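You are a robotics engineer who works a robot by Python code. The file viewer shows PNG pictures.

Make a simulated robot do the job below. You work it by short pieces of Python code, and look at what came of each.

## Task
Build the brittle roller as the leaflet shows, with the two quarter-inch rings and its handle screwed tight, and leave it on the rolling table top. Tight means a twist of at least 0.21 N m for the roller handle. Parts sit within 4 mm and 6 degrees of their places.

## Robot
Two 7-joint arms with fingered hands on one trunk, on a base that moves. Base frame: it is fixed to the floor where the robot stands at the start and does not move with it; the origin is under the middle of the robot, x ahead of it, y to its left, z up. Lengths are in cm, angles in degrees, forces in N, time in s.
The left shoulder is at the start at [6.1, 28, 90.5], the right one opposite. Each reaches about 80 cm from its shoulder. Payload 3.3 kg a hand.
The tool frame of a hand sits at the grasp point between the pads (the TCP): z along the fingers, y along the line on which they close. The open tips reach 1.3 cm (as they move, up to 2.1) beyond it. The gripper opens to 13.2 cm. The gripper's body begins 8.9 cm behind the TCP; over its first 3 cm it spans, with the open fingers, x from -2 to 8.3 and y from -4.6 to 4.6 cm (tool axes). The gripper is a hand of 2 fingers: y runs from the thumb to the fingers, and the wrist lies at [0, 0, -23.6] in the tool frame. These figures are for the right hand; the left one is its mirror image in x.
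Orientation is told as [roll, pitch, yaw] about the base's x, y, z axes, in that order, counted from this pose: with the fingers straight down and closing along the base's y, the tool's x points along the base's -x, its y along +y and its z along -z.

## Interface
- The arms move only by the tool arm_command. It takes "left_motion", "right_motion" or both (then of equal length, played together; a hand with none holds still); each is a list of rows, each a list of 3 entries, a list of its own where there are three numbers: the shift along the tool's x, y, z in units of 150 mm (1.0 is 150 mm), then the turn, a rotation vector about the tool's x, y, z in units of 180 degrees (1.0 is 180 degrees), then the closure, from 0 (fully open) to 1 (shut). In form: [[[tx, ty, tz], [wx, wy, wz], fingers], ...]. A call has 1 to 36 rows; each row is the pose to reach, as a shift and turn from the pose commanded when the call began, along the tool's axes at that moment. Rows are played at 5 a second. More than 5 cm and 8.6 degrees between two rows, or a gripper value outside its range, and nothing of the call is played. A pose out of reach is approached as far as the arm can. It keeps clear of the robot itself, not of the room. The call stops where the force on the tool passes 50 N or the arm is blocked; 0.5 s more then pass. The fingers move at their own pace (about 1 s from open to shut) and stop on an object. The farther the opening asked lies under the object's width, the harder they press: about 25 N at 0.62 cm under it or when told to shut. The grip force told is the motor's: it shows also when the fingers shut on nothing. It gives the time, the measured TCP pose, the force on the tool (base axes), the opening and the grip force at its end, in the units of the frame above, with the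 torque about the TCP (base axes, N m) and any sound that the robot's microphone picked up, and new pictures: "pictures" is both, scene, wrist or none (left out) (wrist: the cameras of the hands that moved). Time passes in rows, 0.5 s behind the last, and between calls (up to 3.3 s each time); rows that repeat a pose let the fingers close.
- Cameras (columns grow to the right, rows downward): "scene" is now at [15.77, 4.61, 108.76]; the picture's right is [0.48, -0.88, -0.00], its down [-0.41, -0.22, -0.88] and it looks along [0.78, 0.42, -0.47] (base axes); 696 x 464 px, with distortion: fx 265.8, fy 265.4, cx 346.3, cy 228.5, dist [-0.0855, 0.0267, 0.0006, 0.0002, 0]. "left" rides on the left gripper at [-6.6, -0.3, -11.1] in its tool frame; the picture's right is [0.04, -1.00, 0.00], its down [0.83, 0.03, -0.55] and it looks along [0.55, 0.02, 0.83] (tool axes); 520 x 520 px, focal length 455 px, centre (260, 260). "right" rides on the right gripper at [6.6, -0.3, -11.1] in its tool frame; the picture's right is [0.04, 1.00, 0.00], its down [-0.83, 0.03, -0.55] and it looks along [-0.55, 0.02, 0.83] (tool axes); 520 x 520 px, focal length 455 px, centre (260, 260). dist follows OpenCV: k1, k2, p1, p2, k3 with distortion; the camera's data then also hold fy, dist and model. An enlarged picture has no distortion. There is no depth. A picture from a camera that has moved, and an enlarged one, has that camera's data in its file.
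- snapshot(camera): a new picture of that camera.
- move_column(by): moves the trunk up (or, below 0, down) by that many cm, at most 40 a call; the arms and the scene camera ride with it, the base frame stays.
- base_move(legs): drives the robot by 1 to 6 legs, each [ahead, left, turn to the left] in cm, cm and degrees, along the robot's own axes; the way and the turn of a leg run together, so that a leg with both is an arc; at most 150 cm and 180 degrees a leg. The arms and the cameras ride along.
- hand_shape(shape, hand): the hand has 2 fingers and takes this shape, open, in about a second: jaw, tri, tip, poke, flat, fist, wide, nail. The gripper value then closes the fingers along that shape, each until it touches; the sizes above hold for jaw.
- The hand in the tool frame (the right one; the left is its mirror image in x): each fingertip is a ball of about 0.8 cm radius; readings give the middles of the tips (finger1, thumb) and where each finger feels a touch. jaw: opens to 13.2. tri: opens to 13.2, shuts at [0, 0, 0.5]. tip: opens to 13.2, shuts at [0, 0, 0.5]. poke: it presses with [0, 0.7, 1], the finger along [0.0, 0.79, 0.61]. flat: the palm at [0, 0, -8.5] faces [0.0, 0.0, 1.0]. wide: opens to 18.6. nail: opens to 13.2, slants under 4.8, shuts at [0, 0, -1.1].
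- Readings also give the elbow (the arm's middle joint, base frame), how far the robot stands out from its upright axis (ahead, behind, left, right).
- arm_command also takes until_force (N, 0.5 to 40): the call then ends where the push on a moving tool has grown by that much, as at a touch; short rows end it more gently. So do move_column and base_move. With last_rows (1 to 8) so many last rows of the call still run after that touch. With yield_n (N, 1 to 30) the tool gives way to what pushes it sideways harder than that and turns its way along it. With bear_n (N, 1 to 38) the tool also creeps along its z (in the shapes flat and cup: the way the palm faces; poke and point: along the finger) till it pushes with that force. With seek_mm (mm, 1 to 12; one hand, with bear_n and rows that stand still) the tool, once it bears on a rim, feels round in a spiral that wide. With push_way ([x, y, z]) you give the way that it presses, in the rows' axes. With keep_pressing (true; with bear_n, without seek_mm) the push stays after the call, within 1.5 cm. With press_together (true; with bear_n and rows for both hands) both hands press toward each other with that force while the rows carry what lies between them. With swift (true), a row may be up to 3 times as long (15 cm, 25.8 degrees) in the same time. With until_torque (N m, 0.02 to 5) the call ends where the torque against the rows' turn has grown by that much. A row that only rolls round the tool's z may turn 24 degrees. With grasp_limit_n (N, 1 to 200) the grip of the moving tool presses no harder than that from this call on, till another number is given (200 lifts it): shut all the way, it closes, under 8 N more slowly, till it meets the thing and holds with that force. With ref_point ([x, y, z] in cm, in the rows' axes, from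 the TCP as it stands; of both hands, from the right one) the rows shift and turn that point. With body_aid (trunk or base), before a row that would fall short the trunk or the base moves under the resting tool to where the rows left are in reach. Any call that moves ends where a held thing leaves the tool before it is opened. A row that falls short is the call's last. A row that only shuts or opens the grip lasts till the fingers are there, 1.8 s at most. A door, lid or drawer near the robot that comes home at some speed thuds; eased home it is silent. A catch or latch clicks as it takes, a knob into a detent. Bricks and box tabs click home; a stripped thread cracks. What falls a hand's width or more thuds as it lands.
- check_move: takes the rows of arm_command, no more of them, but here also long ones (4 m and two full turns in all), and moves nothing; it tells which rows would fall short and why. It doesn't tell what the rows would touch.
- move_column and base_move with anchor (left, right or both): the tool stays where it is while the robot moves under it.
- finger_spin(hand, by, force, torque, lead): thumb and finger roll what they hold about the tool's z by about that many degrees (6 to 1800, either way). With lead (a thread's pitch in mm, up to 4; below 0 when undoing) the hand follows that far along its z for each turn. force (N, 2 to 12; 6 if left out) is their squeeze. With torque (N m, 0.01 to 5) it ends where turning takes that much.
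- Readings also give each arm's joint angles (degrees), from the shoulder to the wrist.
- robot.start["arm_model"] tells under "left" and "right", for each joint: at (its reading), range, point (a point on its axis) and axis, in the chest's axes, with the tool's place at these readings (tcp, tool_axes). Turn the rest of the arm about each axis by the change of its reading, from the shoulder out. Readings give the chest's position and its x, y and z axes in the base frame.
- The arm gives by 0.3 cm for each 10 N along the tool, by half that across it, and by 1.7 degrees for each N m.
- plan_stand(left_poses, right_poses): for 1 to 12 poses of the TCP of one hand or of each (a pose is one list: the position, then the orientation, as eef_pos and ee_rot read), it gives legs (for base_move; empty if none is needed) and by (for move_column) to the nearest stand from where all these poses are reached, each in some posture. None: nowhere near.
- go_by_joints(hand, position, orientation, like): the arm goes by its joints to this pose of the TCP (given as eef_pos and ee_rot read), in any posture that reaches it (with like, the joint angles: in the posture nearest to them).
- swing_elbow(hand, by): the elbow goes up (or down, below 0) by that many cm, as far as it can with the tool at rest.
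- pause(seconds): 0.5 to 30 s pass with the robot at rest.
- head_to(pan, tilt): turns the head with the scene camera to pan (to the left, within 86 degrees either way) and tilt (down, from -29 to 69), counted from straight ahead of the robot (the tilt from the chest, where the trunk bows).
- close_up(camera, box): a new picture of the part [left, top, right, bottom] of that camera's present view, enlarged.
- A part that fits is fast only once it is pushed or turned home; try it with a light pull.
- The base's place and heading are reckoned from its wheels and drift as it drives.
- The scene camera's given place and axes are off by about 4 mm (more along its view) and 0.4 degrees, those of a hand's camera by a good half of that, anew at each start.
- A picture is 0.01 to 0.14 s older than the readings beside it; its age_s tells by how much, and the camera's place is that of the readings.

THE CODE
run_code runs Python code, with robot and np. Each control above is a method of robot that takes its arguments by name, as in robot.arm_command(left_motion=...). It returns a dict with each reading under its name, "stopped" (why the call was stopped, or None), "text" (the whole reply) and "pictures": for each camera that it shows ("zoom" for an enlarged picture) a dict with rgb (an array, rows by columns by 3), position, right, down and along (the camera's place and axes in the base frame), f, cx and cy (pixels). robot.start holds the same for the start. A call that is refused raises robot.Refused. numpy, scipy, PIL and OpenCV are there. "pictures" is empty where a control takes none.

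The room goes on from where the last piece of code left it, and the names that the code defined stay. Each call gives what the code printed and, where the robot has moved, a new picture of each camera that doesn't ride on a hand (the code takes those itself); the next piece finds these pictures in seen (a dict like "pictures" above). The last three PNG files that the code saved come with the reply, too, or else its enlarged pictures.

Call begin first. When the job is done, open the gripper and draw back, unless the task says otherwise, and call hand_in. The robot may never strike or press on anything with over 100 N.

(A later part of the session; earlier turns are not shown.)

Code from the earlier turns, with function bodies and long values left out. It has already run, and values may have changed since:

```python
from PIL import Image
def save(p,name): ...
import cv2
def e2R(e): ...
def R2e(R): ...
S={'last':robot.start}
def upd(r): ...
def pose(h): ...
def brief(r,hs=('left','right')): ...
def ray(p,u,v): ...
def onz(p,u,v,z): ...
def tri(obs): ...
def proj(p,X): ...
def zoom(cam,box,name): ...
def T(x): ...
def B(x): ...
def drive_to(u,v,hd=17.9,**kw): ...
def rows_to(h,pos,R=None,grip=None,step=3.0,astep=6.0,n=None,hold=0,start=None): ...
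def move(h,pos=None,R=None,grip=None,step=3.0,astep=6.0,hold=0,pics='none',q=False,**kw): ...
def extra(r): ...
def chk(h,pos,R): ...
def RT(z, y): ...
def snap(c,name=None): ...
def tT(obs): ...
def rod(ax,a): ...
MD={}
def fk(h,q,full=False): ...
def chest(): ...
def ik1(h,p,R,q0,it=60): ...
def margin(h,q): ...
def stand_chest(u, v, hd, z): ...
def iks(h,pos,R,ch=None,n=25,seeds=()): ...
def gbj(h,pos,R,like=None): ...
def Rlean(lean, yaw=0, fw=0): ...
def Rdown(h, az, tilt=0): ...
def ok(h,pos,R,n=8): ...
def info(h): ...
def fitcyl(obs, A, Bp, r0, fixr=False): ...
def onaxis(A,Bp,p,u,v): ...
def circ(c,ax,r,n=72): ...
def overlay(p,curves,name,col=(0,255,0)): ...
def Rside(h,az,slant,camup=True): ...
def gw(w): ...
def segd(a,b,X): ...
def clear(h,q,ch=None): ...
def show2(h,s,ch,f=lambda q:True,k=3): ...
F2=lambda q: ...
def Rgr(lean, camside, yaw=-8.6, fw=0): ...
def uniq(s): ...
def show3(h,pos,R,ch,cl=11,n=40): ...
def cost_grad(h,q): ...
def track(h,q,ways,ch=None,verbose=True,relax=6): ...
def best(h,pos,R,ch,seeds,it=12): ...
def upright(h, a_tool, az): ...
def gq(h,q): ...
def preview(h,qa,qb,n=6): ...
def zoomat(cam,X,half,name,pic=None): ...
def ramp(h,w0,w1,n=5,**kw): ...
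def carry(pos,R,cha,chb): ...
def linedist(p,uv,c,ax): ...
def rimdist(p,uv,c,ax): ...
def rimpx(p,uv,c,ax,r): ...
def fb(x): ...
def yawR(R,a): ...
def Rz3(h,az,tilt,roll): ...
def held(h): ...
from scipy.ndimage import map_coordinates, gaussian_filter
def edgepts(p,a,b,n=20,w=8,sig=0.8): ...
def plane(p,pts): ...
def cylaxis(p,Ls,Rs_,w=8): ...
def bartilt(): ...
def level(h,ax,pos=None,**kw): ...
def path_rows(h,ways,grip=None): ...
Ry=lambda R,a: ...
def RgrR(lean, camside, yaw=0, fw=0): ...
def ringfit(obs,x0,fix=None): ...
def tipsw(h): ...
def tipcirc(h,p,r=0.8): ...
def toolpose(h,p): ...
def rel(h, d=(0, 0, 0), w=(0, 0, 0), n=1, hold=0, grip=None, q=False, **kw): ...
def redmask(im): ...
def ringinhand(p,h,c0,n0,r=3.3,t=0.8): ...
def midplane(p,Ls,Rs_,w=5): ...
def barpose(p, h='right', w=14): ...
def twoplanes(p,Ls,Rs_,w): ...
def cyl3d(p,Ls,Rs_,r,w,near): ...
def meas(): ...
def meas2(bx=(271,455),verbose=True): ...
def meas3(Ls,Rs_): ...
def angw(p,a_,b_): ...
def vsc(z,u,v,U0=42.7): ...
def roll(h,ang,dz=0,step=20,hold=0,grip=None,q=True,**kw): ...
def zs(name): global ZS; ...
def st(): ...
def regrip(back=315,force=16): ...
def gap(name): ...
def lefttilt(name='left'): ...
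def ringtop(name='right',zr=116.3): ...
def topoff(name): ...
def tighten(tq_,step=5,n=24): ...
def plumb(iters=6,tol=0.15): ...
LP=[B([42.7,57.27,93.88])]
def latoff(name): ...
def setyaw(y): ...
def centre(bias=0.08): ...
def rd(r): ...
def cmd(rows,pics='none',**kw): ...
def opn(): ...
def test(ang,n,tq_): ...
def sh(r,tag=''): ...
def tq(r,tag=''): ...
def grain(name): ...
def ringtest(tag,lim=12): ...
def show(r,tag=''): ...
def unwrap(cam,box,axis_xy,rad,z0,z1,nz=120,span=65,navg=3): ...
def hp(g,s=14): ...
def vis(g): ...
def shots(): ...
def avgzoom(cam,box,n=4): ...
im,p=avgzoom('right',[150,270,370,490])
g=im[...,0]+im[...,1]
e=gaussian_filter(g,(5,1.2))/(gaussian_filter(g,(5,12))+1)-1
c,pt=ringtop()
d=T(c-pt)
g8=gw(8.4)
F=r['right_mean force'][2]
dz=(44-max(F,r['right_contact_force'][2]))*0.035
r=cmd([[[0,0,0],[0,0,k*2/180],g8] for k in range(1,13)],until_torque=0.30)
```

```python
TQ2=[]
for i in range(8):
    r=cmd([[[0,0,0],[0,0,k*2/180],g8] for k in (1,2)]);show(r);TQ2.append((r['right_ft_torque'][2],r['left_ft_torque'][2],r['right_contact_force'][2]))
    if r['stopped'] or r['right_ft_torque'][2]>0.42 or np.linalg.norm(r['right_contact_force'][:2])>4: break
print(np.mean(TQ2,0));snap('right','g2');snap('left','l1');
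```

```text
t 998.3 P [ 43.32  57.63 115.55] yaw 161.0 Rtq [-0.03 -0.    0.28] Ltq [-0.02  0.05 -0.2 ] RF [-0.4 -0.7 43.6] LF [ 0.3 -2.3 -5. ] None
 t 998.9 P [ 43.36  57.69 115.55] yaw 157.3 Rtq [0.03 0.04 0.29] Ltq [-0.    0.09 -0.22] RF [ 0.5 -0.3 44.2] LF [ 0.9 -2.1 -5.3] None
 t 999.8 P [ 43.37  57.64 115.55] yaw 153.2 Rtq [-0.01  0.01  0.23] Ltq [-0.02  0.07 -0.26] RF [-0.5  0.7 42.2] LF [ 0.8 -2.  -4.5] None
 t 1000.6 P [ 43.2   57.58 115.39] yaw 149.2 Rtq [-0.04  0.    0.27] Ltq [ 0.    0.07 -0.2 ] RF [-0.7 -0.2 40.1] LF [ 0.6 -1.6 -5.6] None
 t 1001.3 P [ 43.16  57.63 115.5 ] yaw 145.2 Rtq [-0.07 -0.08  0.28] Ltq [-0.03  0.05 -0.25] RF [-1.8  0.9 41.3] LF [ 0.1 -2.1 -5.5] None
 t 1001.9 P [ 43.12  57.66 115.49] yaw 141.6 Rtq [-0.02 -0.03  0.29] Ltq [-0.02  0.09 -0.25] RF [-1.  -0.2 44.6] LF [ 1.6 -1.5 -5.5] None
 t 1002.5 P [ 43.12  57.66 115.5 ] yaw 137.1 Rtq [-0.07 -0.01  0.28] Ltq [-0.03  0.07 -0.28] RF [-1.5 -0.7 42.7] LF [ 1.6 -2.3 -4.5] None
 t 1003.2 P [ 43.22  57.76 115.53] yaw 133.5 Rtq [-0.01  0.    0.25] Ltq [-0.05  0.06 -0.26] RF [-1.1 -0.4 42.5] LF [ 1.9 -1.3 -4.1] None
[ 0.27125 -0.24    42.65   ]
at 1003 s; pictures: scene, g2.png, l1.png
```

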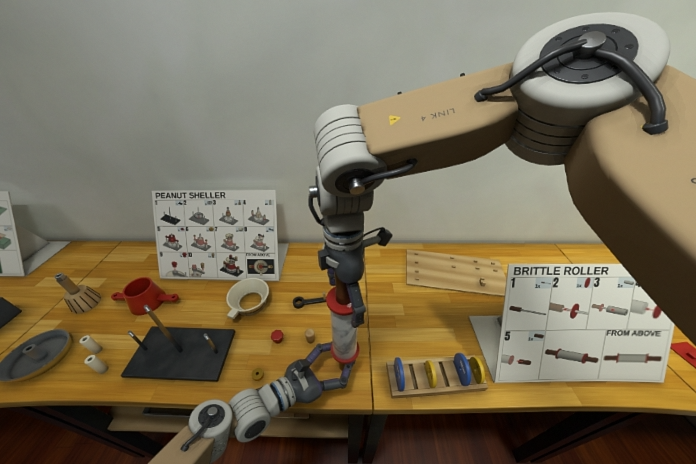

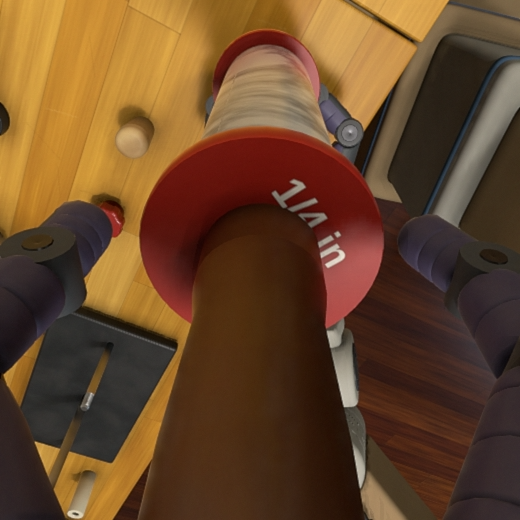

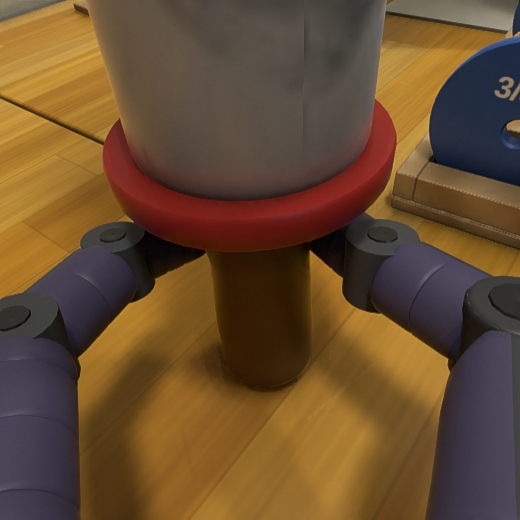

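```python
r=rel('right',(0,0,2.2),n=14,hold=2);show(r)
ringtop('r0')
rel('right',(0,0,12.0),n=8,hold=2,grip=gw(9.0))
LP[0]=pose('left')[0]
plumb();st();held('left');snap('left','l1');
```

```text
right at T [ 43.08  57.46 116.18] F [-0.2  0.3 -0.3] mean [0.3 0.1 0.3] T [0.01 0.02 0.  ] w 8.31 gf 0.1 stop None
 t 1006.5 P [ 43.08  57.46 116.18] yaw 132.8 Rtq [0.01 0.02 0.  ] Ltq [-0.04  0.04 -0.03] RF [-0.2  0.3 -0.3] LF [ 0.9  0.1 -0.9] None
ring2 [ 42.66  57.16 116.3 ] r 3.24 n 88 rel right [-0.4  -0.21] rel left [-0.4  -0.54]
right at T [ 43.23  57.51 128.08] F [-0.3 -0.   0.1] mean [ 0.  -0.1  0.4] T [-0.03  0.02 -0.02] w 8.76 gf 0.1 stop None
ring2 [ 42.81  57.14 116.3 ] r 3.27 n 92 rel right [-0.49 -0.21] rel left [-0.23 -0.56]
ring2 [ 43.    57.28 116.3 ] r 3.27 n 90 rel right [-0.29 -0.07] rel left [-0.25 -0.4 ]
ring2 [ 43.05  57.34 116.3 ] r 3.27 n 87 rel right [-0.24 -0.  ] rel left [-0.24 -0.36]
ring2 [ 43.23  57.37 116.3 ] r 3.27 n 89 rel right [-0.06  0.03] rel left [-0.04 -0.29]
ring2 [ 43.21  57.38 116.3 ] r 3.27 n 90 rel right [-0.09  0.02] rel left [-0.08 -0.29]
ring2 [ 43.44  57.46 116.3 ] r 3.26 n 92 rel right [0.16 0.11] rel left [-0.04 -0.2 ]
R [ 43.22  57.51 128.04] yaw [-0.4, 0.2, 132.8] j7 -20.8 F [ 0.  -0.5 -0.3] Tq [0.   0.   0.01] | L F [-1.5  0.3  0.7] Tq [-0.03  0.04  0.01] w 8.76 None
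   > left joints allow a turn about the tool's z of: [350.0, -60.0]
   tips [[-0.05, 1.85, 0.4], [-0.09, -2.29, 0.38]] touch [[-0.05, 1.35, 0.35], [0.04, -1.68, 0.31]] T [-0.03  0.04  0.01]
at 1018 s; pictures: scene, r0.png, right.png, l1.png
```

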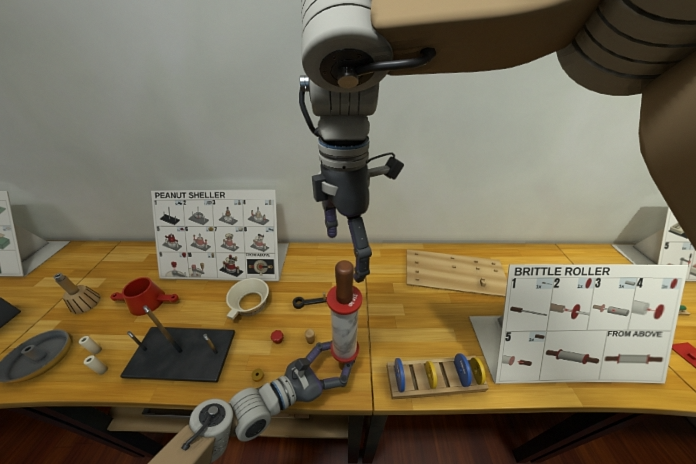

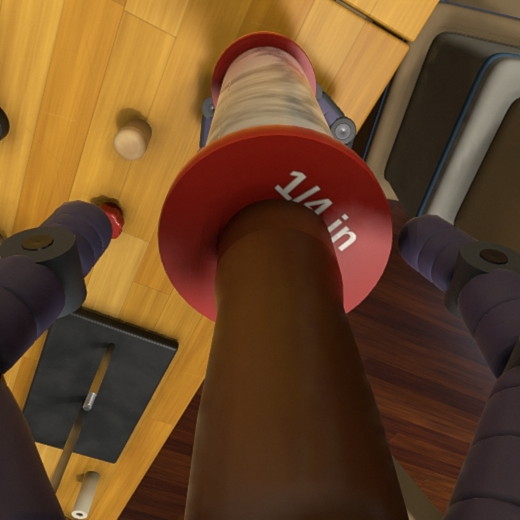

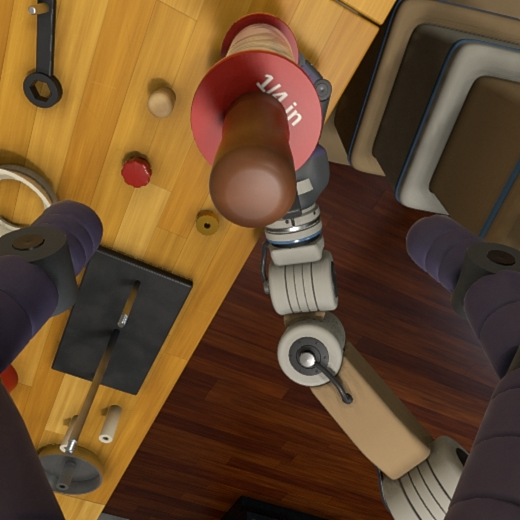

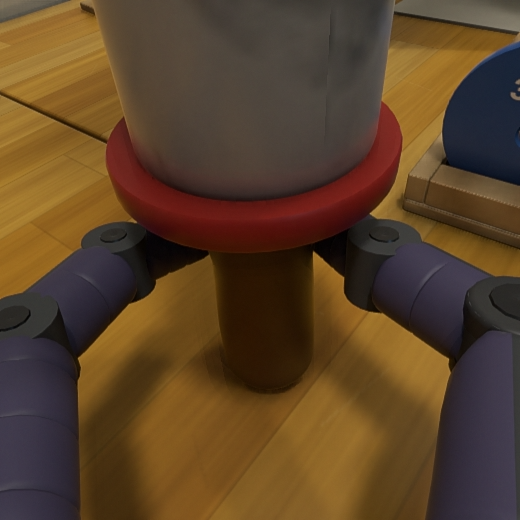

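```python
q=S['last']['right_joint angles'];print(q,S['last']['left_joint angles'])
ch=chest();print(T(ch[0]))
print(MD['right'].keys(), MD['right'].get('lo'),MD['right'].get('hi'),MD['right'].get('rng'))
```

```text
[133.3, 0.0, -116.8, 80.9, -71.6, 46.1, -20.8] [19.3, -2.3, -34.4, 46.0, -35.4, 15.6, 81.5]
[  2.57311781  55.66356317 139.89      ]
dict_keys(['at', 'rng', 'pt', 'ax', 'tcp', 'Rt']) None None [[ -66.  170.]
 [ -23.  147.]
 [-147.  147.]
 [   2.  144.]
 [ -84.   84.]
 [-115.  115.]
 [-172.  172.]]
at 1018 s; pictures: none, as the robot has not moved
```

```python
for az in (60,80,100,120):
    for up in (True,False):
        print('az',az,'camup',up);show3('right',[43.2,57.4,106.5],Rside('right',az,0,up),ch,cl=9,n=30)
for az in (120,-60):
    print('final',az);show3('right',[56.5,32,91.5],Rdown('right',az,0),ch,cl=7,n=30)
```

```text
az 60 camup True
   m43 [ 23.  43. -87. 101.  39.   7. 129.] elbow [ 26.  15. 118.] 22.0
   m20 [-12.  -3.  11.  99. -55.   2.  87.] elbow [  8.  29. 111.] 21.4
az 60 camup False
   m43 [ 25.  43. -89. 101.  40.   6. -51.] elbow [ 26.  15. 119.] 21.9
   m27 [-13.   4.   1. 100. -44.   5. -89.] elbow [  9.  26. 111.] 21.6
az 80 camup True
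   m55 [  8.  34. -32.  89. -29.  27. 113.] elbow [ 22.  16. 115.] 14.5
   m11 [  5.  10.   7.  81. -73.  10.  90.] elbow [ 18.  25. 112.] 12.4
az 80 camup False
   m54 [ 36.  46. -90.  90.  23.  28. -40.] elbow [ 30.  14. 122.] 15.1
az 100 camup True
   m47 [ 35.  35. -58.  67. -37.  51. 112.] elbow [ 31.  19. 120.] 10.1
az 100 camup False
   m61 [ 41.  39. -76.  71. -13.  54. -51.] elbow [ 32.  18. 122.] 10.6
az 120 camup True
   m16 [  59.   12. -102.   18.  -36.   97.  109.] elbow [ 36.  33. 124.] 15.3
   m0 [  49.   -1.   95.   11.  -36. -115.   -6.] elbow [ 33.  33. 120.] 15.4
az 120 camup False
   m28 [ 56.  21. -99.  36.  -2.  87. -40.] elbow [ 36.  28. 124.] 12.7
   m3 [  56.    0.   69.    6.   36. -112.  108.] elbow [ 36.  33. 124.] 16.6
final 120
   m26 [ 38.   3.   6.  51.  50. -88. 110.] elbow [ 32.  33. 119.] 11.2
   m20 [  80.   26. -127.   51.  -50.   17.  -70.] elbow [ 40.  26. 133.] 11.2
   m15 [70. -4. 97. 37. 69. -6. 43.] elbow [ 38.  36. 130.] 11.2
   m10 [  59.   26.  -53.   31.  -74.  -32. -113.] elbow [ 38.  26. 127.] 9.8
final -60
   m26 [ 37.   3.   5.  52.  47. -89. -67.] elbow [ 31.  33. 118.] 11.2
   m17 [ 69.  27. -93.  39. -67.  -2.  88.] elbow [ 39.  26. 130.] 11.2
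   m14 [  69.   -4.   92.   36.   70.   -9. -134.] elbow [ 38.  36. 129.] 11.2
   m10 [ 56.  25. -41.  30. -74. -41.  62.] elbow [ 38.  25. 126.] 8.6
at 1018 s; pictures: none, as the robot has not moved
```

```python
AZ=95;fdir=np.array([np.cos(np.radians(AZ)),np.sin(np.radians(AZ)),0]);CB=np.array([43.35,57.45,106.5])
Rs=Rside('right',AZ,0,True)
ways=[(B([45,43,130]),Rdown('right',30,0)),(B([46,42,126]),Rdown('right',-30,0)),(B([46,43,118]),Rside('right',AZ,55,True)),(B(CB-12*fdir+[0,0,3]),Rside('right',AZ,15,True)),(B(CB-10*fdir),Rs),(B(CB),Rs)]
track('right',S['last']['right_joint angles'],ways);
```

```text
[ 45.  43. 130.] m16 err0.0 cl 28.2 [ 145.   21. -129.  100.  -68.   47.   56.] elbow [ 31.  26. 162.]
   [ 46.  42. 126.] m17 err0.0 cl 25.1 [ 139.   25. -128.  102.  -67.   39.  116.] elbow [ 33.  25. 159.]
   [ 46.  43. 118.] m14 err0.0 cl 21.2 [ 105.   62. -102.  111.  -57.   23.  158.] elbow [ 34.  10. 143.]
   [ 44.  45. 110.] m18 err0.0 cl 7.4 [ 52.  66. -87.  93. -10.  44. 138.] elbow [ 30.   8. 131.]
   [ 44.  47. 106.] m35 err0.0 cl 4.2 [ 35.  52. -76.  74.  -2.  61. 134.] elbow [ 29.  12. 124.]
   [ 43.  57. 106.] m39 err0.0 cl 6.2 [ 36.  41. -71.  76. -10.  48. 129.] elbow [ 31.  17. 121.]
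at 1018 s; pictures: none, as the robot has not moved
```

```python
for AZ in (75,65):
    fdir=np.array([np.cos(np.radians(AZ)),np.sin(np.radians(AZ)),0]);Rs=Rside('right',AZ,0,True)
    ways=[(B([44,44,130]),Rdown('right',30,0)),(B([44,44,126]),Rdown('right',AZ-110,0)),(B([42,46,118]),Rside('right',AZ,55,True)),(B(CB-10*fdir+[0,0,3]),Rside('right',AZ,15,True)),(B(CB-8*fdir),Rs),(B(CB),Rs)]
    print(AZ);track('right',S['last']['right_joint angles'],ways);
```

```text
75
   [ 44.  44. 130.] m17 err0.0 cl 29.3 [ 145.   21. -128.  102.  -67.   47.   59.] elbow [ 31.  26. 162.]
   [ 44.  44. 126.] m18 err0.0 cl 27.5 [ 139.   23. -126.  106.  -66.   39.  128.] elbow [ 33.  25. 160.]
   [ 42.  46. 118.] m0 err3.4 cl 23.3 [ 48.  55. -27. 125. -84.   2. 172.] elbow [ 32.  11. 130.]
   [ 41.  48. 110.] m0 err2.1 cl 17.8 [-13.  47.  -7. 118. -37.  10. 126.] elbow [ 16.   8. 120.]
   [ 41.  50. 106.] m32 err0.0 cl 13.9 [ -9.  39. -17.  98. -31.  30. 111.] elbow [ 16.  12. 116.]
   [ 43.  57. 106.] m47 err0.0 cl 14.6 [  3.  30. -27.  93. -28.  22. 110.] elbow [ 19.  17. 114.]
65
   [ 44.  44. 130.] m17 err0.0 cl 29.3 [ 145.   21. -128.  102.  -67.   47.   59.] elbow [ 31.  26. 162.]
   [ 44.  44. 126.] m17 err0.0 cl 27.5 [ 139.   23. -125.  106.  -66.   39.  138.] elbow [ 33.  25. 160.]
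   [ 42.  46. 118.] m0 err5.7 cl 22.1 [ 32.  53. -12. 129. -84.  -5. 172.] elbow [ 30.  10. 126.]
   [ 39.  48. 110.] m0 err4.2 cl 22.5 [ 16.  70. -75. 127.  20.  -2. 130.] elbow [ 23.   5. 128.]
   [ 40.  50. 106.] m23 err0.0 cl 18.8 [  8.  55. -72. 106.  29.  21. 127.] elbow [ 22.   9. 121.]
   [ 43.  57. 106.] m40 err0.0 cl 19.0 [ 14.  42. -67. 100.  20.  14. 125.] elbow [ 23.  14. 118.]
at 1018 s; pictures: none, as the robot has not moved
```

```python
AZ=80;fdir=np.array([np.cos(np.radians(AZ)),np.sin(np.radians(AZ)),0]);Rs=Rside('right',AZ,0,True)
qa=track('right',S['last']['right_joint angles'],[(B([44,42,130]),Rdown('right',30,0)),(B([43,38,126]),Rdown('right',-10,0))])[-1]
s=show3('right',[40,45,112],Rside('right',AZ,10,True),ch,cl=9,n=40)
for m,qb,e in s[:2]:
    print(qb.round(0));preview('right',qa,qb,8)
    track('right',qb,[(B(CB-8*fdir),Rs),(B(CB),Rs)])
```

```text
[ 44.  42. 130.] m16 err0.0 cl 27.8 [ 146.   24. -129.  104.  -68.   46.   57.] elbow [ 31.  24. 162.]
   [ 43.  38. 126.] m16 err0.0 cl 23.1 [ 144.   34. -128.  114.  -68.   37.   99.] elbow [ 32.  20. 159.]
   m30 [-15.  47.   3. 114. -46.  22. 124.] elbow [ 15.   8. 120.] 16.3
   m29 [-16.  56.  -6. 115. -33.  24. 127.] elbow [ 17.   6. 123.] 16.3
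   m24 [  65.   75. -123.  116.   25.   25.  143.] elbow [ 27.   5. 134.] 16.3
[-15.  47.   3. 114. -46.  22. 124.]
  tcp [ 43.  38. 126.] wrist [ 43.  38. 150.] elbow [ 32.  20. 159.]
  tcp [ 37.  47. 121.] wrist [ 43.  42. 143.] elbow [ 37.  21. 152.]
  tcp [ 31.  53. 119.] wrist [ 42.  44. 138.] elbow [ 40.  21. 143.]
  tcp [ 28.  58. 120.] wrist [ 42.  44. 134.] elbow [ 39.  20. 135.]
  tcp [ 29.  60. 122.] wrist [ 42.  41. 129.] elbow [ 36.  18. 127.]
  tcp [ 33.  58. 121.] wrist [ 41.  37. 124.] elbow [ 30.  15. 122.]
  tcp [ 37.  53. 117.] wrist [ 39.  30. 119.] elbow [ 23.  11. 119.]
  tcp [ 40.  45. 112.] wrist [ 36.  22. 116.] elbow [ 15.   8. 120.]
   [ 42.  50. 106.] m36 err0.0 cl 11.5 [ -2.  39. -17.  91. -40.  34. 109.] elbow [ 18.  13. 117.]
   [ 43.  57. 106.] m46 err0.0 cl 12.5 [  7.  31. -27.  88. -35.  26. 109.] elbow [ 21.  17. 115.]
[-16.  56.  -6. 115. -33.  24. 127.]
  tcp [ 43.  38. 126.] wrist [ 43.  38. 150.] elbow [ 32.  20. 159.]
  tcp [ 37.  47. 120.] wrist [ 43.  42. 143.] elbow [ 37.  20. 152.]
  tcp [ 32.  53. 119.] wrist [ 43.  43. 137.] elbow [ 39.  20. 143.]
  tcp [ 29.  57. 120.] wrist [ 42.  43. 132.] elbow [ 39.  18. 135.]
  tcp [ 30.  59. 121.] wrist [ 42.  40. 127.] elbow [ 35.  16. 128.]
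  tcp [ 33.  57. 120.] wrist [ 41.  35. 123.] elbow [ 29.  12. 123.]
  tcp [ 37.  52. 116.] wrist [ 39.  29. 119.] elbow [ 23.   9. 122.]
  tcp [ 40.  45. 112.] wrist [ 36.  22. 116.] elbow [ 17.   6. 123.]
   [ 42.  50. 106.] m35 err0.0 cl 11.5 [ -1.  42. -24.  92. -32.  36. 113.] elbow [ 19.  12. 118.]
   [ 43.  57. 106.] m52 err0.0 cl 12.6 [  8.  33. -32.  89. -30.  27. 112.] elbow [ 22.  17. 115.]
at 1018 s; pictures: none, as the robot has not moved
```

```python
qb=s[2][1];preview('right',qa,qb,8)
track('right',qb,[(B([41,47,110]),Rs),(B(CB-8*fdir),Rs),(B(CB),Rs)])
s2=show3('right',[41,43,114],Rside('right',90,25,True),ch,cl=9,n=40)
for m,q_,e in s2[:3]:
    print(q_.round(0));preview('right',qa,q_,6);track('right',q_,[(B([41,47,111]),Rside('right',AZ,10,True)),(B(CB-8*fdir),Rs),(B(CB),Rs)])
```

```text
tcp [ 43.  38. 126.] wrist [ 43.  38. 150.] elbow [ 32.  20. 159.]
  tcp [ 41.  43. 121.] wrist [ 45.  38. 143.] elbow [ 35.  18. 155.]
  tcp [ 38.  47. 117.] wrist [ 46.  37. 137.] elbow [ 36.  16. 150.]
  tcp [ 37.  50. 116.] wrist [ 45.  35. 132.] elbow [ 36.  14. 145.]
  tcp [ 36.  51. 115.] wrist [ 44.  33. 127.] elbow [ 35.  12. 141.]
  tcp [ 37.  51. 114.] wrist [ 42.  30. 122.] elbow [ 33.   9. 138.]
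  tcp [ 38.  49. 113.] wrist [ 39.  26. 119.] elbow [ 31.   7. 135.]
  tcp [ 40.  45. 112.] wrist [ 36.  22. 116.] elbow [ 27.   5. 134.]
   [ 41.  47. 110.] m26 err0.0 cl 13.0 [  44.   64. -108.  101.   37.   34.  146.] elbow [ 28.   8. 128.]
   [ 42.  50. 106.] m27 err0.0 cl 11.5 [ 35.  57. -97.  92.  32.  36. 144.] elbow [ 28.  10. 125.]
   [ 43.  57. 106.] m30 err0.0 cl 12.6 [ 33.  46. -85.  90.  20.  28. 138.] elbow [ 29.  14. 121.]
   m28 [  7.  70. -18. 116. -43.  25. 138.] elbow [ 23.   4. 130.] 15.6
   m27 [ 68.  82. -96. 117. -16.  28. 145.] elbow [ 26.   3. 137.] 15.7
   m3 [-63. 107.  21. 117.   6.  28. 150.] elbow [ 29.   5. 142.] 15.6
[  7.  70. -18. 116. -43.  25. 138.]
  tcp [ 43.  38. 126.] wrist [ 43.  38. 150.] elbow [ 32.  20. 159.]
  tcp [ 37.  47. 120.] wrist [ 44.  40. 142.] elbow [ 37.  19. 150.]
  tcp [ 33.  53. 120.] wrist [ 44.  39. 136.] elbow [ 38.  16. 140.]
  tcp [ 35.  53. 119.] wrist [ 44.  35. 130.] elbow [ 34.  12. 132.]
  tcp [ 38.  50. 117.] wrist [ 43.  28. 126.] elbow [ 29.   8. 129.]
  tcp [ 41.  43. 114.] wrist [ 41.  22. 124.] elbow [ 23.   4. 130.]
   [ 41.  47. 111.] m28 err0.0 cl 15.4 [ -7.  58. -20. 113. -25.  23. 129.] elbow [ 19.   6. 123.]
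   [ 42.  50. 106.] m40 err0.0 cl 11.5 [  0.  45. -30.  93. -25.  37. 116.] elbow [ 20.  11. 118.]
   [ 43.  57. 106.] m52 err0.0 cl 12.6 [ 10.  35. -36.  90. -25.  28. 115.] elbow [ 22.  16. 116.]
[ 68.  82. -96. 117. -16.  28. 145.]
  tcp [ 43.  38. 126.] wrist [ 43.  38. 150.] elbow [ 32.  20. 159.]
  tcp [ 40.  43. 121.] wrist [ 45.  37. 143.] elbow [ 35.  17. 153.]
  tcp [ 38.  47. 118.] wrist [ 45.  35. 137.] elbow [ 36.  13. 147.]
  tcp [ 38.  48. 117.] wrist [ 45.  31. 132.] elbow [ 34.  10. 141.]
  tcp [ 39.  47. 116.] wrist [ 43.  27. 127.] elbow [ 30.   6. 138.]
  tcp [ 41.  43. 114.] wrist [ 41.  22. 124.] elbow [ 26.   3. 137.]
   [ 41.  47. 111.] m27 err0.0 cl 15.4 [ 44.  72. -95. 113.  16.  24. 141.] elbow [ 27.   5. 131.]
   [ 42.  50. 106.] m31 err0.0 cl 11.5 [ 30.  57. -88.  93.  26.  37. 141.] elbow [ 27.  10. 124.]
   [ 43.  57. 106.] m33 err0.0 cl 12.6 [ 30.  46. -80.  90.  15.  29. 136.] elbow [ 28.  14. 121.]
[-63. 107.  21. 117.   6.  28. 150.]
  tcp [ 43.  38. 126.] wrist [ 43.  38. 150.] elbow [ 32.  20. 159.]
  tcp [ 35.  51. 120.] wrist [ 45.  39. 138.] elbow [ 38.  16. 144.]
  tcp [ 36.  52. 120.] wrist [ 44.  32. 129.] elbow [ 32.   9. 133.]
  tcp [ 42.  44. 117.] wrist [ 42.  22. 124.] elbow [ 24.   3. 133.]
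  tcp [ 44.  38. 115.] wrist [ 40.  17. 125.] elbow [ 23.   2. 140.]
  tcp [ 41.  43. 114.] wrist [ 41.  22. 124.] elbow [ 29.   5. 142.]
   [ 41.  47. 111.] m0 err6.8 cl 15.6 [-66. 121.  -6. 119.  51.  19. 152.] elbow [ 33.   9. 143.]
   [ 42.  50. 106.] m0 err14.1 cl 15.5 [-66. 115.  -5. 115.  51.  27. 149.] elbow [ 31.   7. 142.]
   [ 43.  57. 106.] m0 err18.0 cl 15.7 [-66. 129.  12. 117.  48.  13. 157.] elbow [ 36.  13. 145.]
at 1018 s; pictures: none, as the robot has not moved
```

```python
move('right',B([44,42,130]),Rdown('right',30,0),grip=gw(3),q=True)
move('right',B([43,37,126]),Rdown('right',-10,0),hold=1)
print(S['last']['right_joint angles'])
q_=s2[1][1];preview('right',S['last']['right_joint angles'],q_,6)
gbj('right',B([41,42.5,114.5]),Rside('right',90,25,True),like=q_)
snap('right','r0');
```

```text
right at T [ 43.14  36.81 126.02] err [ 0.14 -0.19  0.02] aerr 0.2 F [ 0.   0.  -0.4] w 2.93 gf 0.0 stop None
   > right joints allow a turn about the tool's z of: [70.0, -270.0]
[142.1, 37.7, -124.2, 115.7, -73.8, 35.5, 96.6]
  tcp [ 43.  37. 126.] wrist [ 43.  37. 150.] elbow [ 32.  18. 158.]
  tcp [ 40.  42. 121.] wrist [ 45.  36. 143.] elbow [ 35.  15. 152.]
  tcp [ 38.  46. 118.] wrist [ 45.  34. 137.] elbow [ 35.  12. 146.]
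  tcp [ 38.  47. 117.] wrist [ 45.  30. 132.] elbow [ 33.   9. 141.]
  tcp [ 39.  46. 115.] wrist [ 43.  26. 127.] elbow [ 30.   6. 138.]
  tcp [ 41.  43. 114.] wrist [ 41.  22. 124.] elbow [ 26.   3. 137.]
right at T [ 40.98  42.53 114.48] q [73.0, 83.2, -100.4, 118.4, -16.1, 28.5, 145.3] elbow [ 25.3   3.4 137.5] stop None
at 1026 s; pictures: scene, r0.png
```

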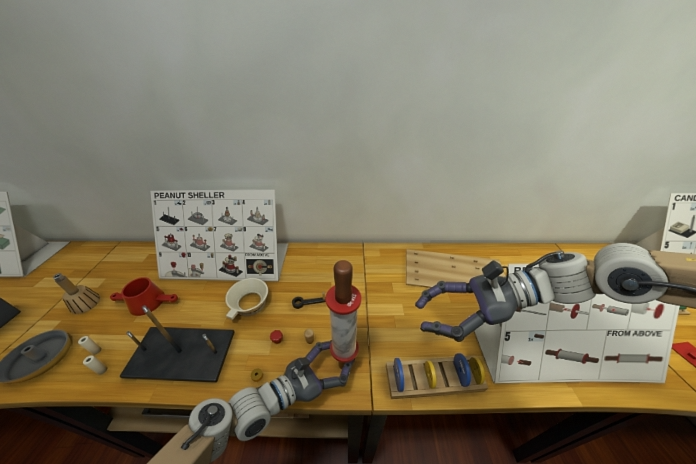

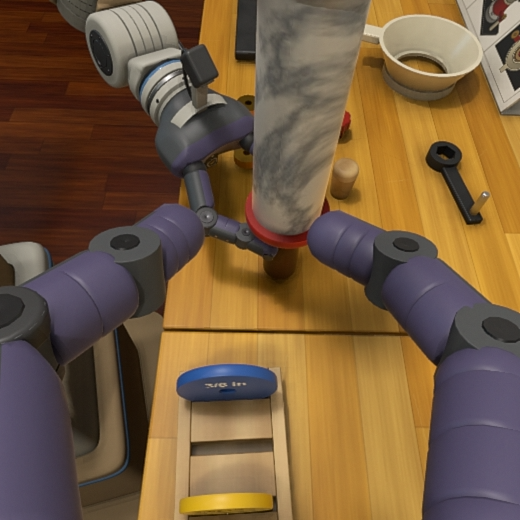

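```python
move('right',B([41.5,46,111]),Rside('right',AZ,10,True),grip=gw(8.5),q=True)
move('right',B(CB-8*fdir),Rs,hold=2)
print(S['last']['right_joint angles'],min(clear('right',np.array(S['last']['right_joint angles']))))
p=snap('right','r0');overlay
```

```text
right at T [ 42.03  49.62 106.55] err [0.07 0.05 0.05] aerr 0.2 F [ 0.1  0.1 -0.8] w 8.36 gf 0.1 stop None
   > right joints allow a turn about the tool's z of: [30.0, -330.0]
[39.1, 56.5, -103.1, 92.9, 37.1, 34.3, 145.3] 11.7
at 1029 s; pictures: scene, r0.png
```

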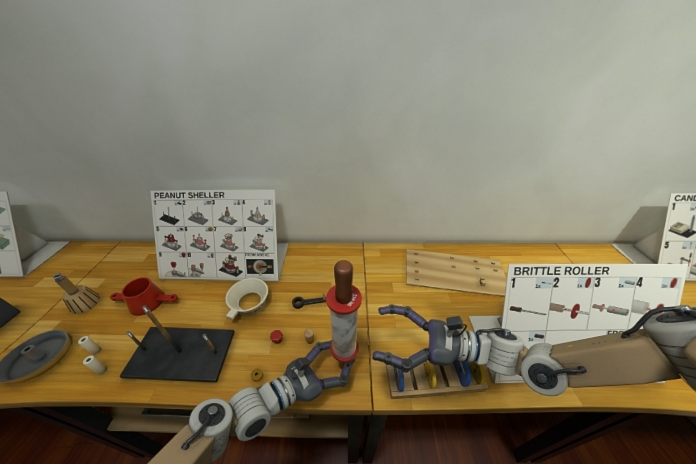

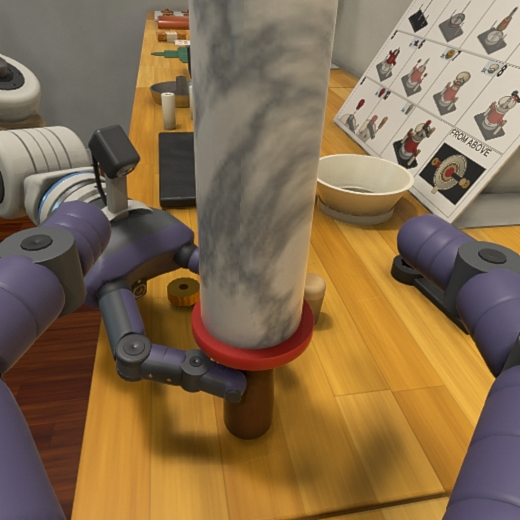

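```python
x,ax,k=cyl3d(p,[((190,10),(200,290))],[((337,10),(305,290))],2.68,5,B(CB));print(T(x),T(ax),k)
pt,Rt_=toolpose('right',p);print('rel tool',Rt_.T@(x-pt))
tgt=x+Rs[:,2]*(-0.4)+Rs[:,1]*0.0
move('right',tgt,Rs,step=1.0,hold=2,until_force=5)
p=snap('right','r0');zoomat('scene',B(CB),30,'z1');
```

```text
[ 43.37557224  57.28586331 106.5       ] [-8.34759204e-04  6.38467775e-03  9.99979269e-01] (15, 20)
rel tool [-0.27150994 -0.1224907   7.71482509]
right at T [ 43.27  56.95 106.44] err [-0.04  0.06 -0.06] aerr 0.2 F [-0.6 -0.4  0. ] w 8.36 gf 0.1 stop None
   > right joints allow a turn about the tool's z of: [30.0, -330.0]
at 1032 s; pictures: scene, r0.png, z1.png
```

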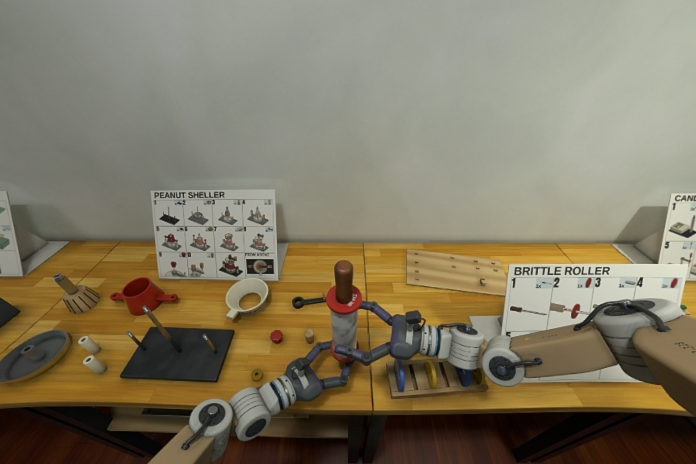

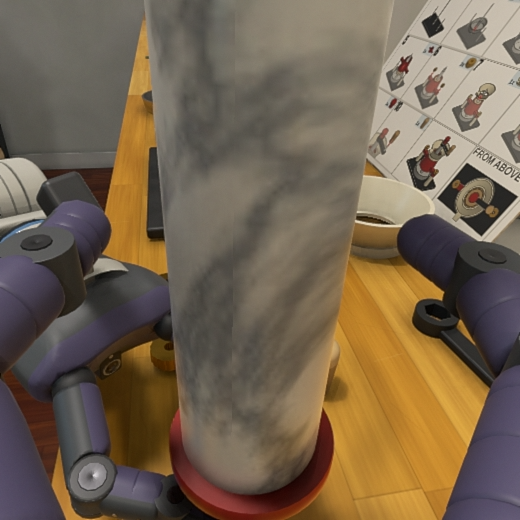

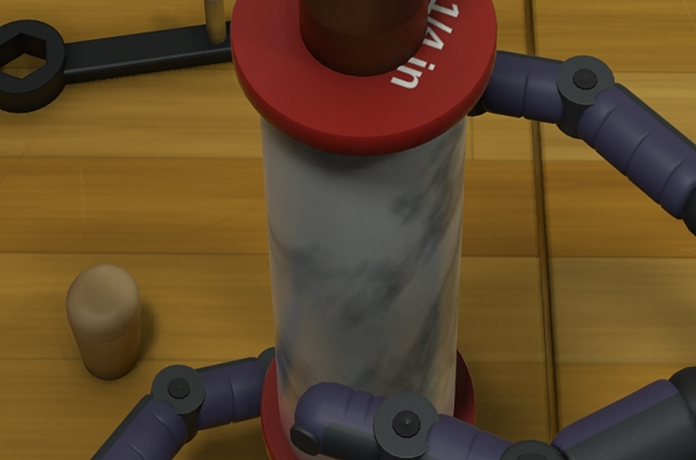

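```python
r=cmd([[[0,0,0],[0,0,0],gw(w)] for w in (7.4,6.6,6.0)],grasp_limit_n=200);rd(r)
r=cmd([[[0,0,0],[0,0,0],gw(4.4)]]*3);rd(r)
r=upd(robot.pause(seconds=1));rd(r)
snap('right','g1');
```

```text
t 1033.8 yaw 4.8 Rtq [ 0.02 -0.01  0.02] Ltq [ 0.02  0.03 -0.01] RF [-0.3 -0.1 -0.1] w 5.94 gf 0.1 touch None tips [[0.02, 3.9, 0.48], [-0.03, -3.79, 0.43]] Ltouch [[-0.04, 1.5, 0.27], [-0.04, -1.57, 0.26]] None
t 1035.3 yaw 8.2 Rtq [ 0.03  0.06 -0.02] Ltq [-0.03  0.02 -0.03] RF [-1.  -0.3  0.1] w 5.13 gf 24.6 touch None tips [[0.08, 3.51, 0.5], [-0.08, -3.35, 0.38]] Ltouch [[-0.01, 1.57, 0.28], [0.03, -1.58, 0.31]] None
t 1036.3 yaw 7.6 Rtq [ 0.01  0.01 -0.06] Ltq [-0.03 -0.01  0.05] RF [-1.1  0.9  0. ] w 5.13 gf 24.9 touch None tips [[0.08, 3.51, 0.5], [-0.08, -3.35, 0.38]] Ltouch [[0.07, 1.49, 0.24], [-0.09, -1.67, 0.27]] None
at 1036 s; pictures: scene, g1.png
```

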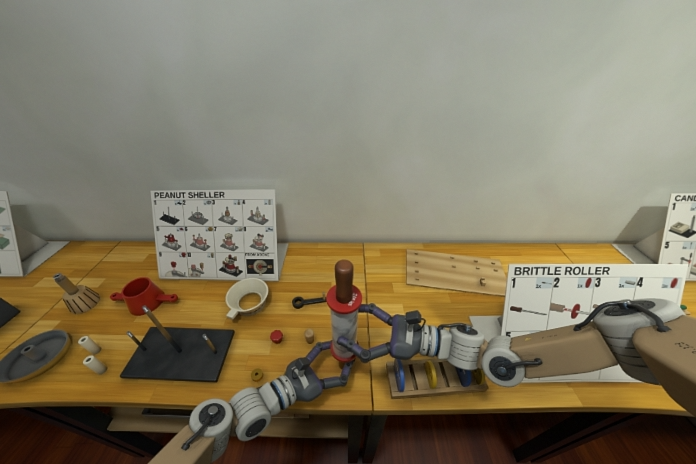

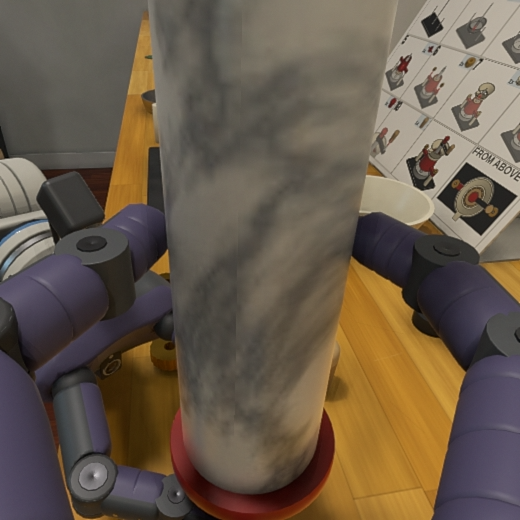

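```python
for i in range(4):
    r=rel('right',(0,0,-0.25),n=1,hold=0);
r=cmd([[[0,0,0],[0,0,0],gw(w)] for w in (5.4,6.2,7.2,8.2)]);rd(r)
```

```text
right at T [ 43.28  57.   106.48] F [-1.5 -0.   5.2] mean None T [ 0.04  0.04 -0.02] w 5.13 gf 25.1 stop None
right at T [ 43.31  57.   106.46] F [-2.2  0.1  8.4] mean None T [ 0.06  0.09 -0.02] w 5.13 gf 25.5 stop None
right at T [ 43.38  57.14 106.35] F [-2.1 -0.5 12.9] mean None T [ 0.06  0.1  -0.06] w 5.13 gf 24.6 stop None
right at T [ 43.34  57.15 106.3 ] F [-2.3 -1.  18. ] mean None T [ 0.12  0.05 -0.06] w 5.13 gf 25.3 stop None
t 1041.0 yaw 86.3 Rtq [-0.01  0.    0.  ] Ltq [ 0.02  0.02 -0.03] RF [ 0.2 -0.8 -0.1] w 7.94 gf 0.0 touch None tips [[0.0, 4.9, 0.53], [-0.01, -4.99, 0.45]] Ltouch [[0.03, 1.39, 0.31], [0.01, -1.51, 0.23]] None
at 1041 s; pictures: scene
```

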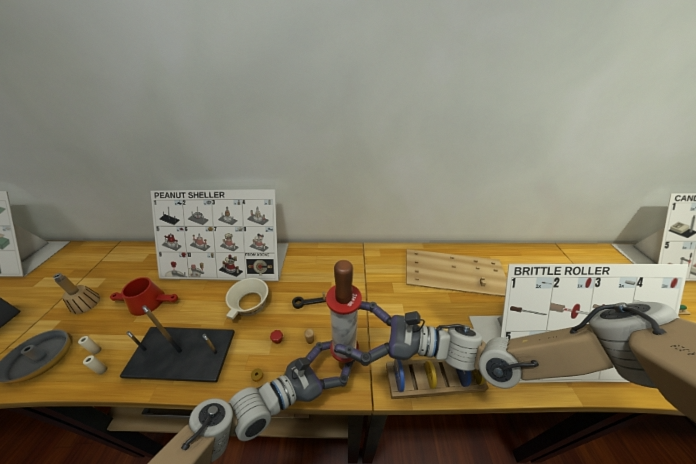

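```python
move('right',tgt+[0,0,0.5],Rs,hold=2,q=True)
r=cmd([[[0,0,0],[0,0,0],gw(w)] for w in (7.4,6.6,6.0)])
r=cmd([[[0,0,0],[0,0,0],gw(4.4)]]*4);rd(r)
for i in range(7):
    r=rel('right',(0,0,-0.3),n=1,hold=0)
    if r['right_contact_force'][2]>30: break
for i in range(3):
    r=upd(robot.pause(seconds=1.5));print(T(pose('right')[0]).round(2),r['right_mean force'],r['right_fingertips'],r['right_grasp_force'])
z0=S['last']['right_mean force'][2]
rel('right',(0,0,z0*0.05),n=3,hold=1)
r=cmd([[[0,0,0],[0,0,0],gw(w)] for w in (5.4,6.2,7.2,8.2)]);rd(r)
```

```text
t 1045.3 yaw -94.5 Rtq [ 0.03  0.09 -0.01] Ltq [-0.08  0.06 -0.02] RF [-1.6 -1.   0.8] w 5.12 gf 25.5 touch None tips [[0.03, 3.52, 0.51], [-0.02, -3.33, 0.58]] Ltouch [[0.05, 1.41, 0.27], [0.04, -1.58, 0.3]] None
right at T [ 43.34  56.87 106.25] F [-1.8  0.6  7.7] mean None T [0.03 0.02 0.01] w 5.12 gf 25.5 stop None
right at T [ 43.3   56.89 106.2 ] F [-1.5 -1.2 12.5] mean None T [ 0.07  0.08 -0.02] w 5.12 gf 25.1 stop None
right at T [ 43.37  56.81 106.12] F [-2.6 -1.  18.7] mean None T [ 0.06  0.02 -0.03] w 5.1 gf 24.7 stop None
right at T [ 43.45  56.86 105.96] F [-4.2 -1.5 21.7] mean None T [ 0.06  0.05 -0.02] w 5.1 gf 25.5 stop None
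right at T [ 43.45  56.91 105.86] F [-4.  -1.1 26.1] mean None T [ 0.14  0.1  -0.03] w 5.09 gf 25.1 stop None
right at T [ 43.48  56.96 105.65] F [-4.3 -1.  30.6] mean None T [ 0.14  0.12 -0.01] w 5.09 gf 24.9 stop None
[ 43.35  56.95 105.4 ] [-3.6, -1.87, 27.13] [[-0.02, 3.38, 0.54], [-0.02, -3.33, 0.58]] 24.7
[ 43.3   56.89 105.19] [-3.13, -1.3, 20.48] [[-0.02, 3.38, 0.54], [-0.02, -3.33, 0.58]] 24.7
[ 43.29  56.85 104.9 ] [-2.8, -0.52, 15.71] [[-0.02, 3.38, 0.54], [-0.02, -3.33, 0.58]] 25.2
right at T [ 43.22  56.69 105.07] F [-0.3  1.5 -0.6] mean None T [ 0.02 -0.05 -0.05] w 5.08 gf 24.9 stop None
t 1055.8 yaw -87.2 Rtq [0.01 0.02 0.  ] Ltq [ 0.01 -0.01  0.04] RF [-0.1 -0.2 -0.1] w 7.96 gf 0.1 touch None tips [[0.01, 4.81, 0.5], [0.02, -4.87, 0.57]] Ltouch [[-0.02, 1.33, 0.25], [-0.04, -1.58, 0.28]] None
at 1056 s; pictures: scene
```

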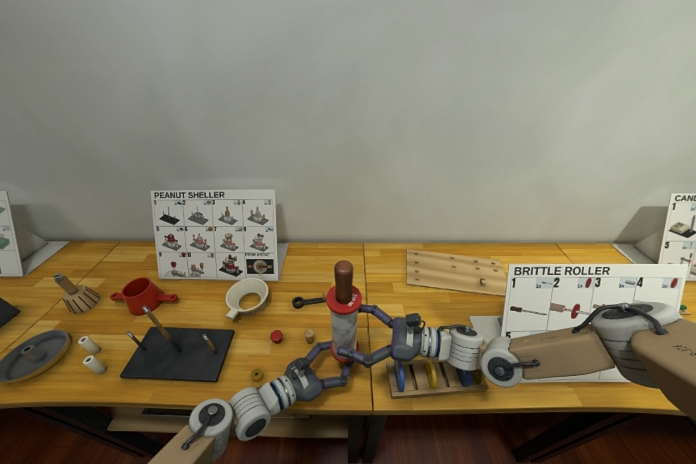

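```python
move('right',B(CB-9*fdir+[0,0,0.5]),Rs,hold=1)
move('right',B([41.5,46,114]),Rside('right',AZ,20,True),hold=1)
z=zoom('scene',[350,225,590,400],'z1')
ps=snap('scene','s0')
def grid(p,name,z=88.0,us=range(35,95,5),vs=range(0,60,5),sc=1):
    im=np.ascontiguousarray(p['rgb'].copy())
    for u in us:
        for v in vs:
            x,y=proj(p,B([u,v,z]))
            if 0<=x<im.shape[1] and 0<=y<im.shape[0]:
                cv2.circle(im,(int(x),int(y)),2,(0,0,255),-1)
                if u%10==0 and v%10==0: cv2.putText(im,f'{u},{v}',(int(x)+3,int(y)-3),0,0.35,(0,0,160),1)
    Image.fromarray(im).resize((int(im.shape[1]*sc),int(im.shape[0]*sc))).save(name+'.png')
grid(z,'z2',sc=1.5)
```

```text
right at T [ 41.7   48.48 107.06] err [-0.09 -0.11  0.06] aerr 0.3 F [-0.3 -0.2 -0.9] w 7.99 gf 0.1 stop None
   > right joints allow a turn about the tool's z of: [30.0, -330.0]
right at T [ 41.52  46.04 114.  ] err [0.02 0.04 0.  ] aerr 0.3 F [ 0.5 -0.2  0.5] w 7.99 gf 0.1 stop None
   > right joints allow a turn about the tool's z of: [20.0, -320.0]
at 1058 s; pictures: scene, z1.png, s0.png, z2.png
```

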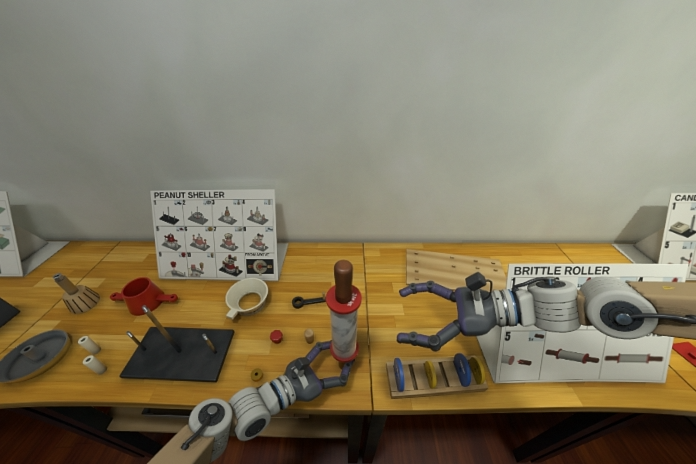

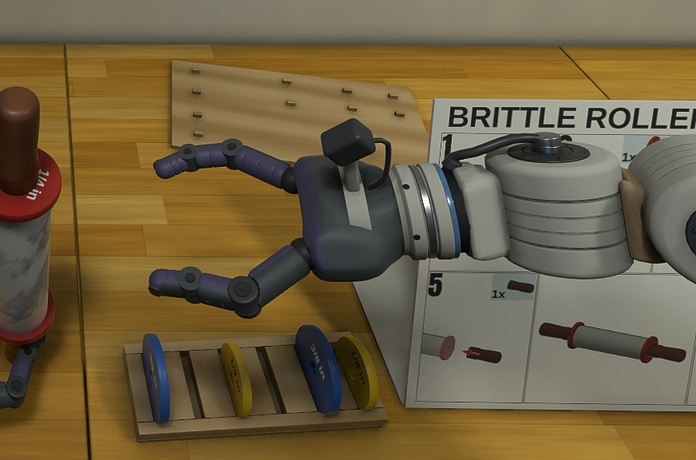

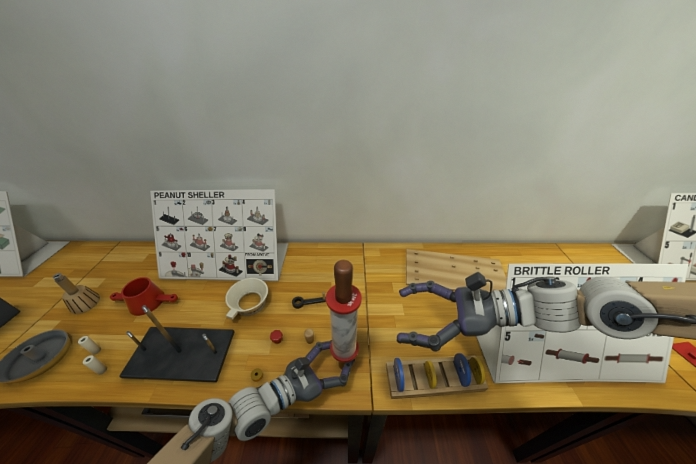

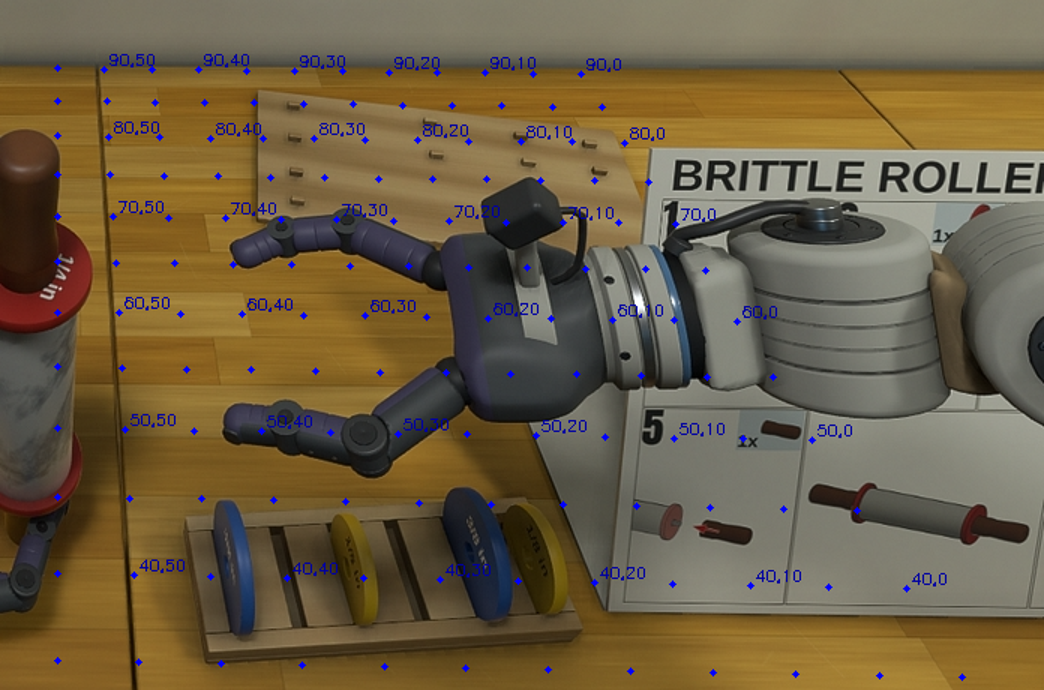

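```python
CH=np.array([43.4,57.4,121.0])
track('right',S['last']['right_joint angles'],[(B(CH-6*fdir),Rs),(B(CH),Rs),(B(CH),Rside('right',55,0,True))])
move('right',B(CH-6*fdir),Rs,grip=gw(5.9),hold=2)
p=snap('right','r0');
```

```text
[ 42.  51. 121.] m20 err0.0 cl 18.2 [ 50.  71. -90. 122.  17.  18. 148.] elbow [ 28.   6. 132.]
   [ 43.  57. 121.] m23 err0.0 cl 18.9 [ 47.  60. -82. 119.  11.  10. 147.] elbow [ 31.  10. 128.]
   [ 43.  57. 121.] m10 err0.0 cl 20.8 [ 26.  50. -75. 134.  33. -22. 120.] elbow [ 27.  12. 121.]
right at T [ 42.31  51.24 121.06] err [-0.05 -0.25  0.06] aerr 0.4 F [-0.3 -0.   0.4] w 5.82 gf 0.2 stop None
   > right joints allow a turn about the tool's z of: [20.0, -320.0]
at 1060 s; pictures: scene, r0.png
```

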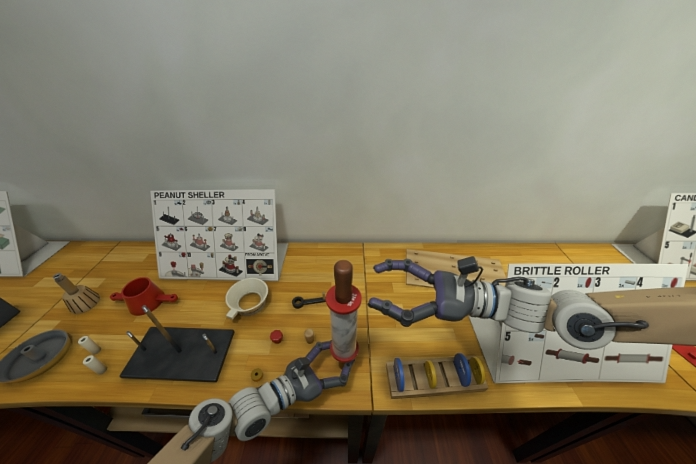

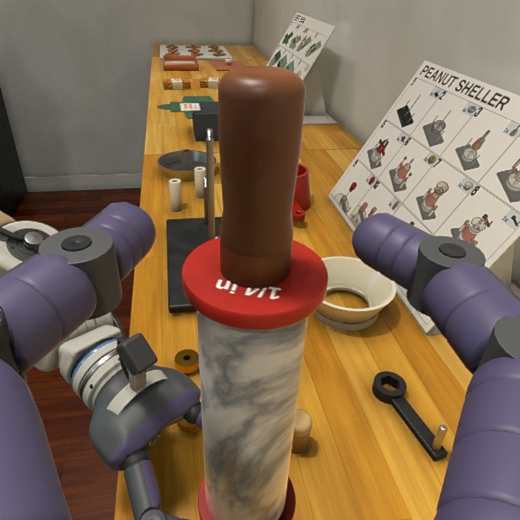

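```python
x,ax,k=cyl3d(p,[((199,335),(205,480))],[((304,335),(289,480))],2.68,4,B([43.4,57.4,110]));xh=x+ax*(11/ax[2]);print(T(x),T(ax),k,T(xh))
c,pt=ringtop('r1')
pt,Rt_=toolpose('right',p);print('rel tool',Rt_.T@(xh-pt),Rt_.T@(c-pt))
xm=np.r_[(xh[:2]+c[:2])/2,121.0]
move('right',xm-Rs[:,2]*0.45,Rs,step=1.0,hold=2,until_force=5)
p=snap('right','r0');zoomat('scene',B(CH),25,'z1');
```

```text
[ 43.22500301  57.13550824 110.        ] [0.00207919 0.01280969 0.99991579] (20, 14) [ 43.247876    57.27642674 121.        ]
ring2 [ 43.15  56.68 116.54] r 3.18 n 66 rel right [0.85 5.34] rel left [-0.49 -0.76]
rel tool [-0.0060622  -0.07290584  6.00532792] [-4.45689393 -0.06586819  5.37416139]
right at T [ 43.19  56.87 120.98] err [ 0.07  0.33 -0.02] aerr 0.2 F [ 0.1 -0.   0.5] w 5.86 gf 0.1 stop None
   > right joints allow a turn about the tool's z of: [20.0, -320.0]
at 1062 s; pictures: scene, r1.png, r0.png, z1.png
```

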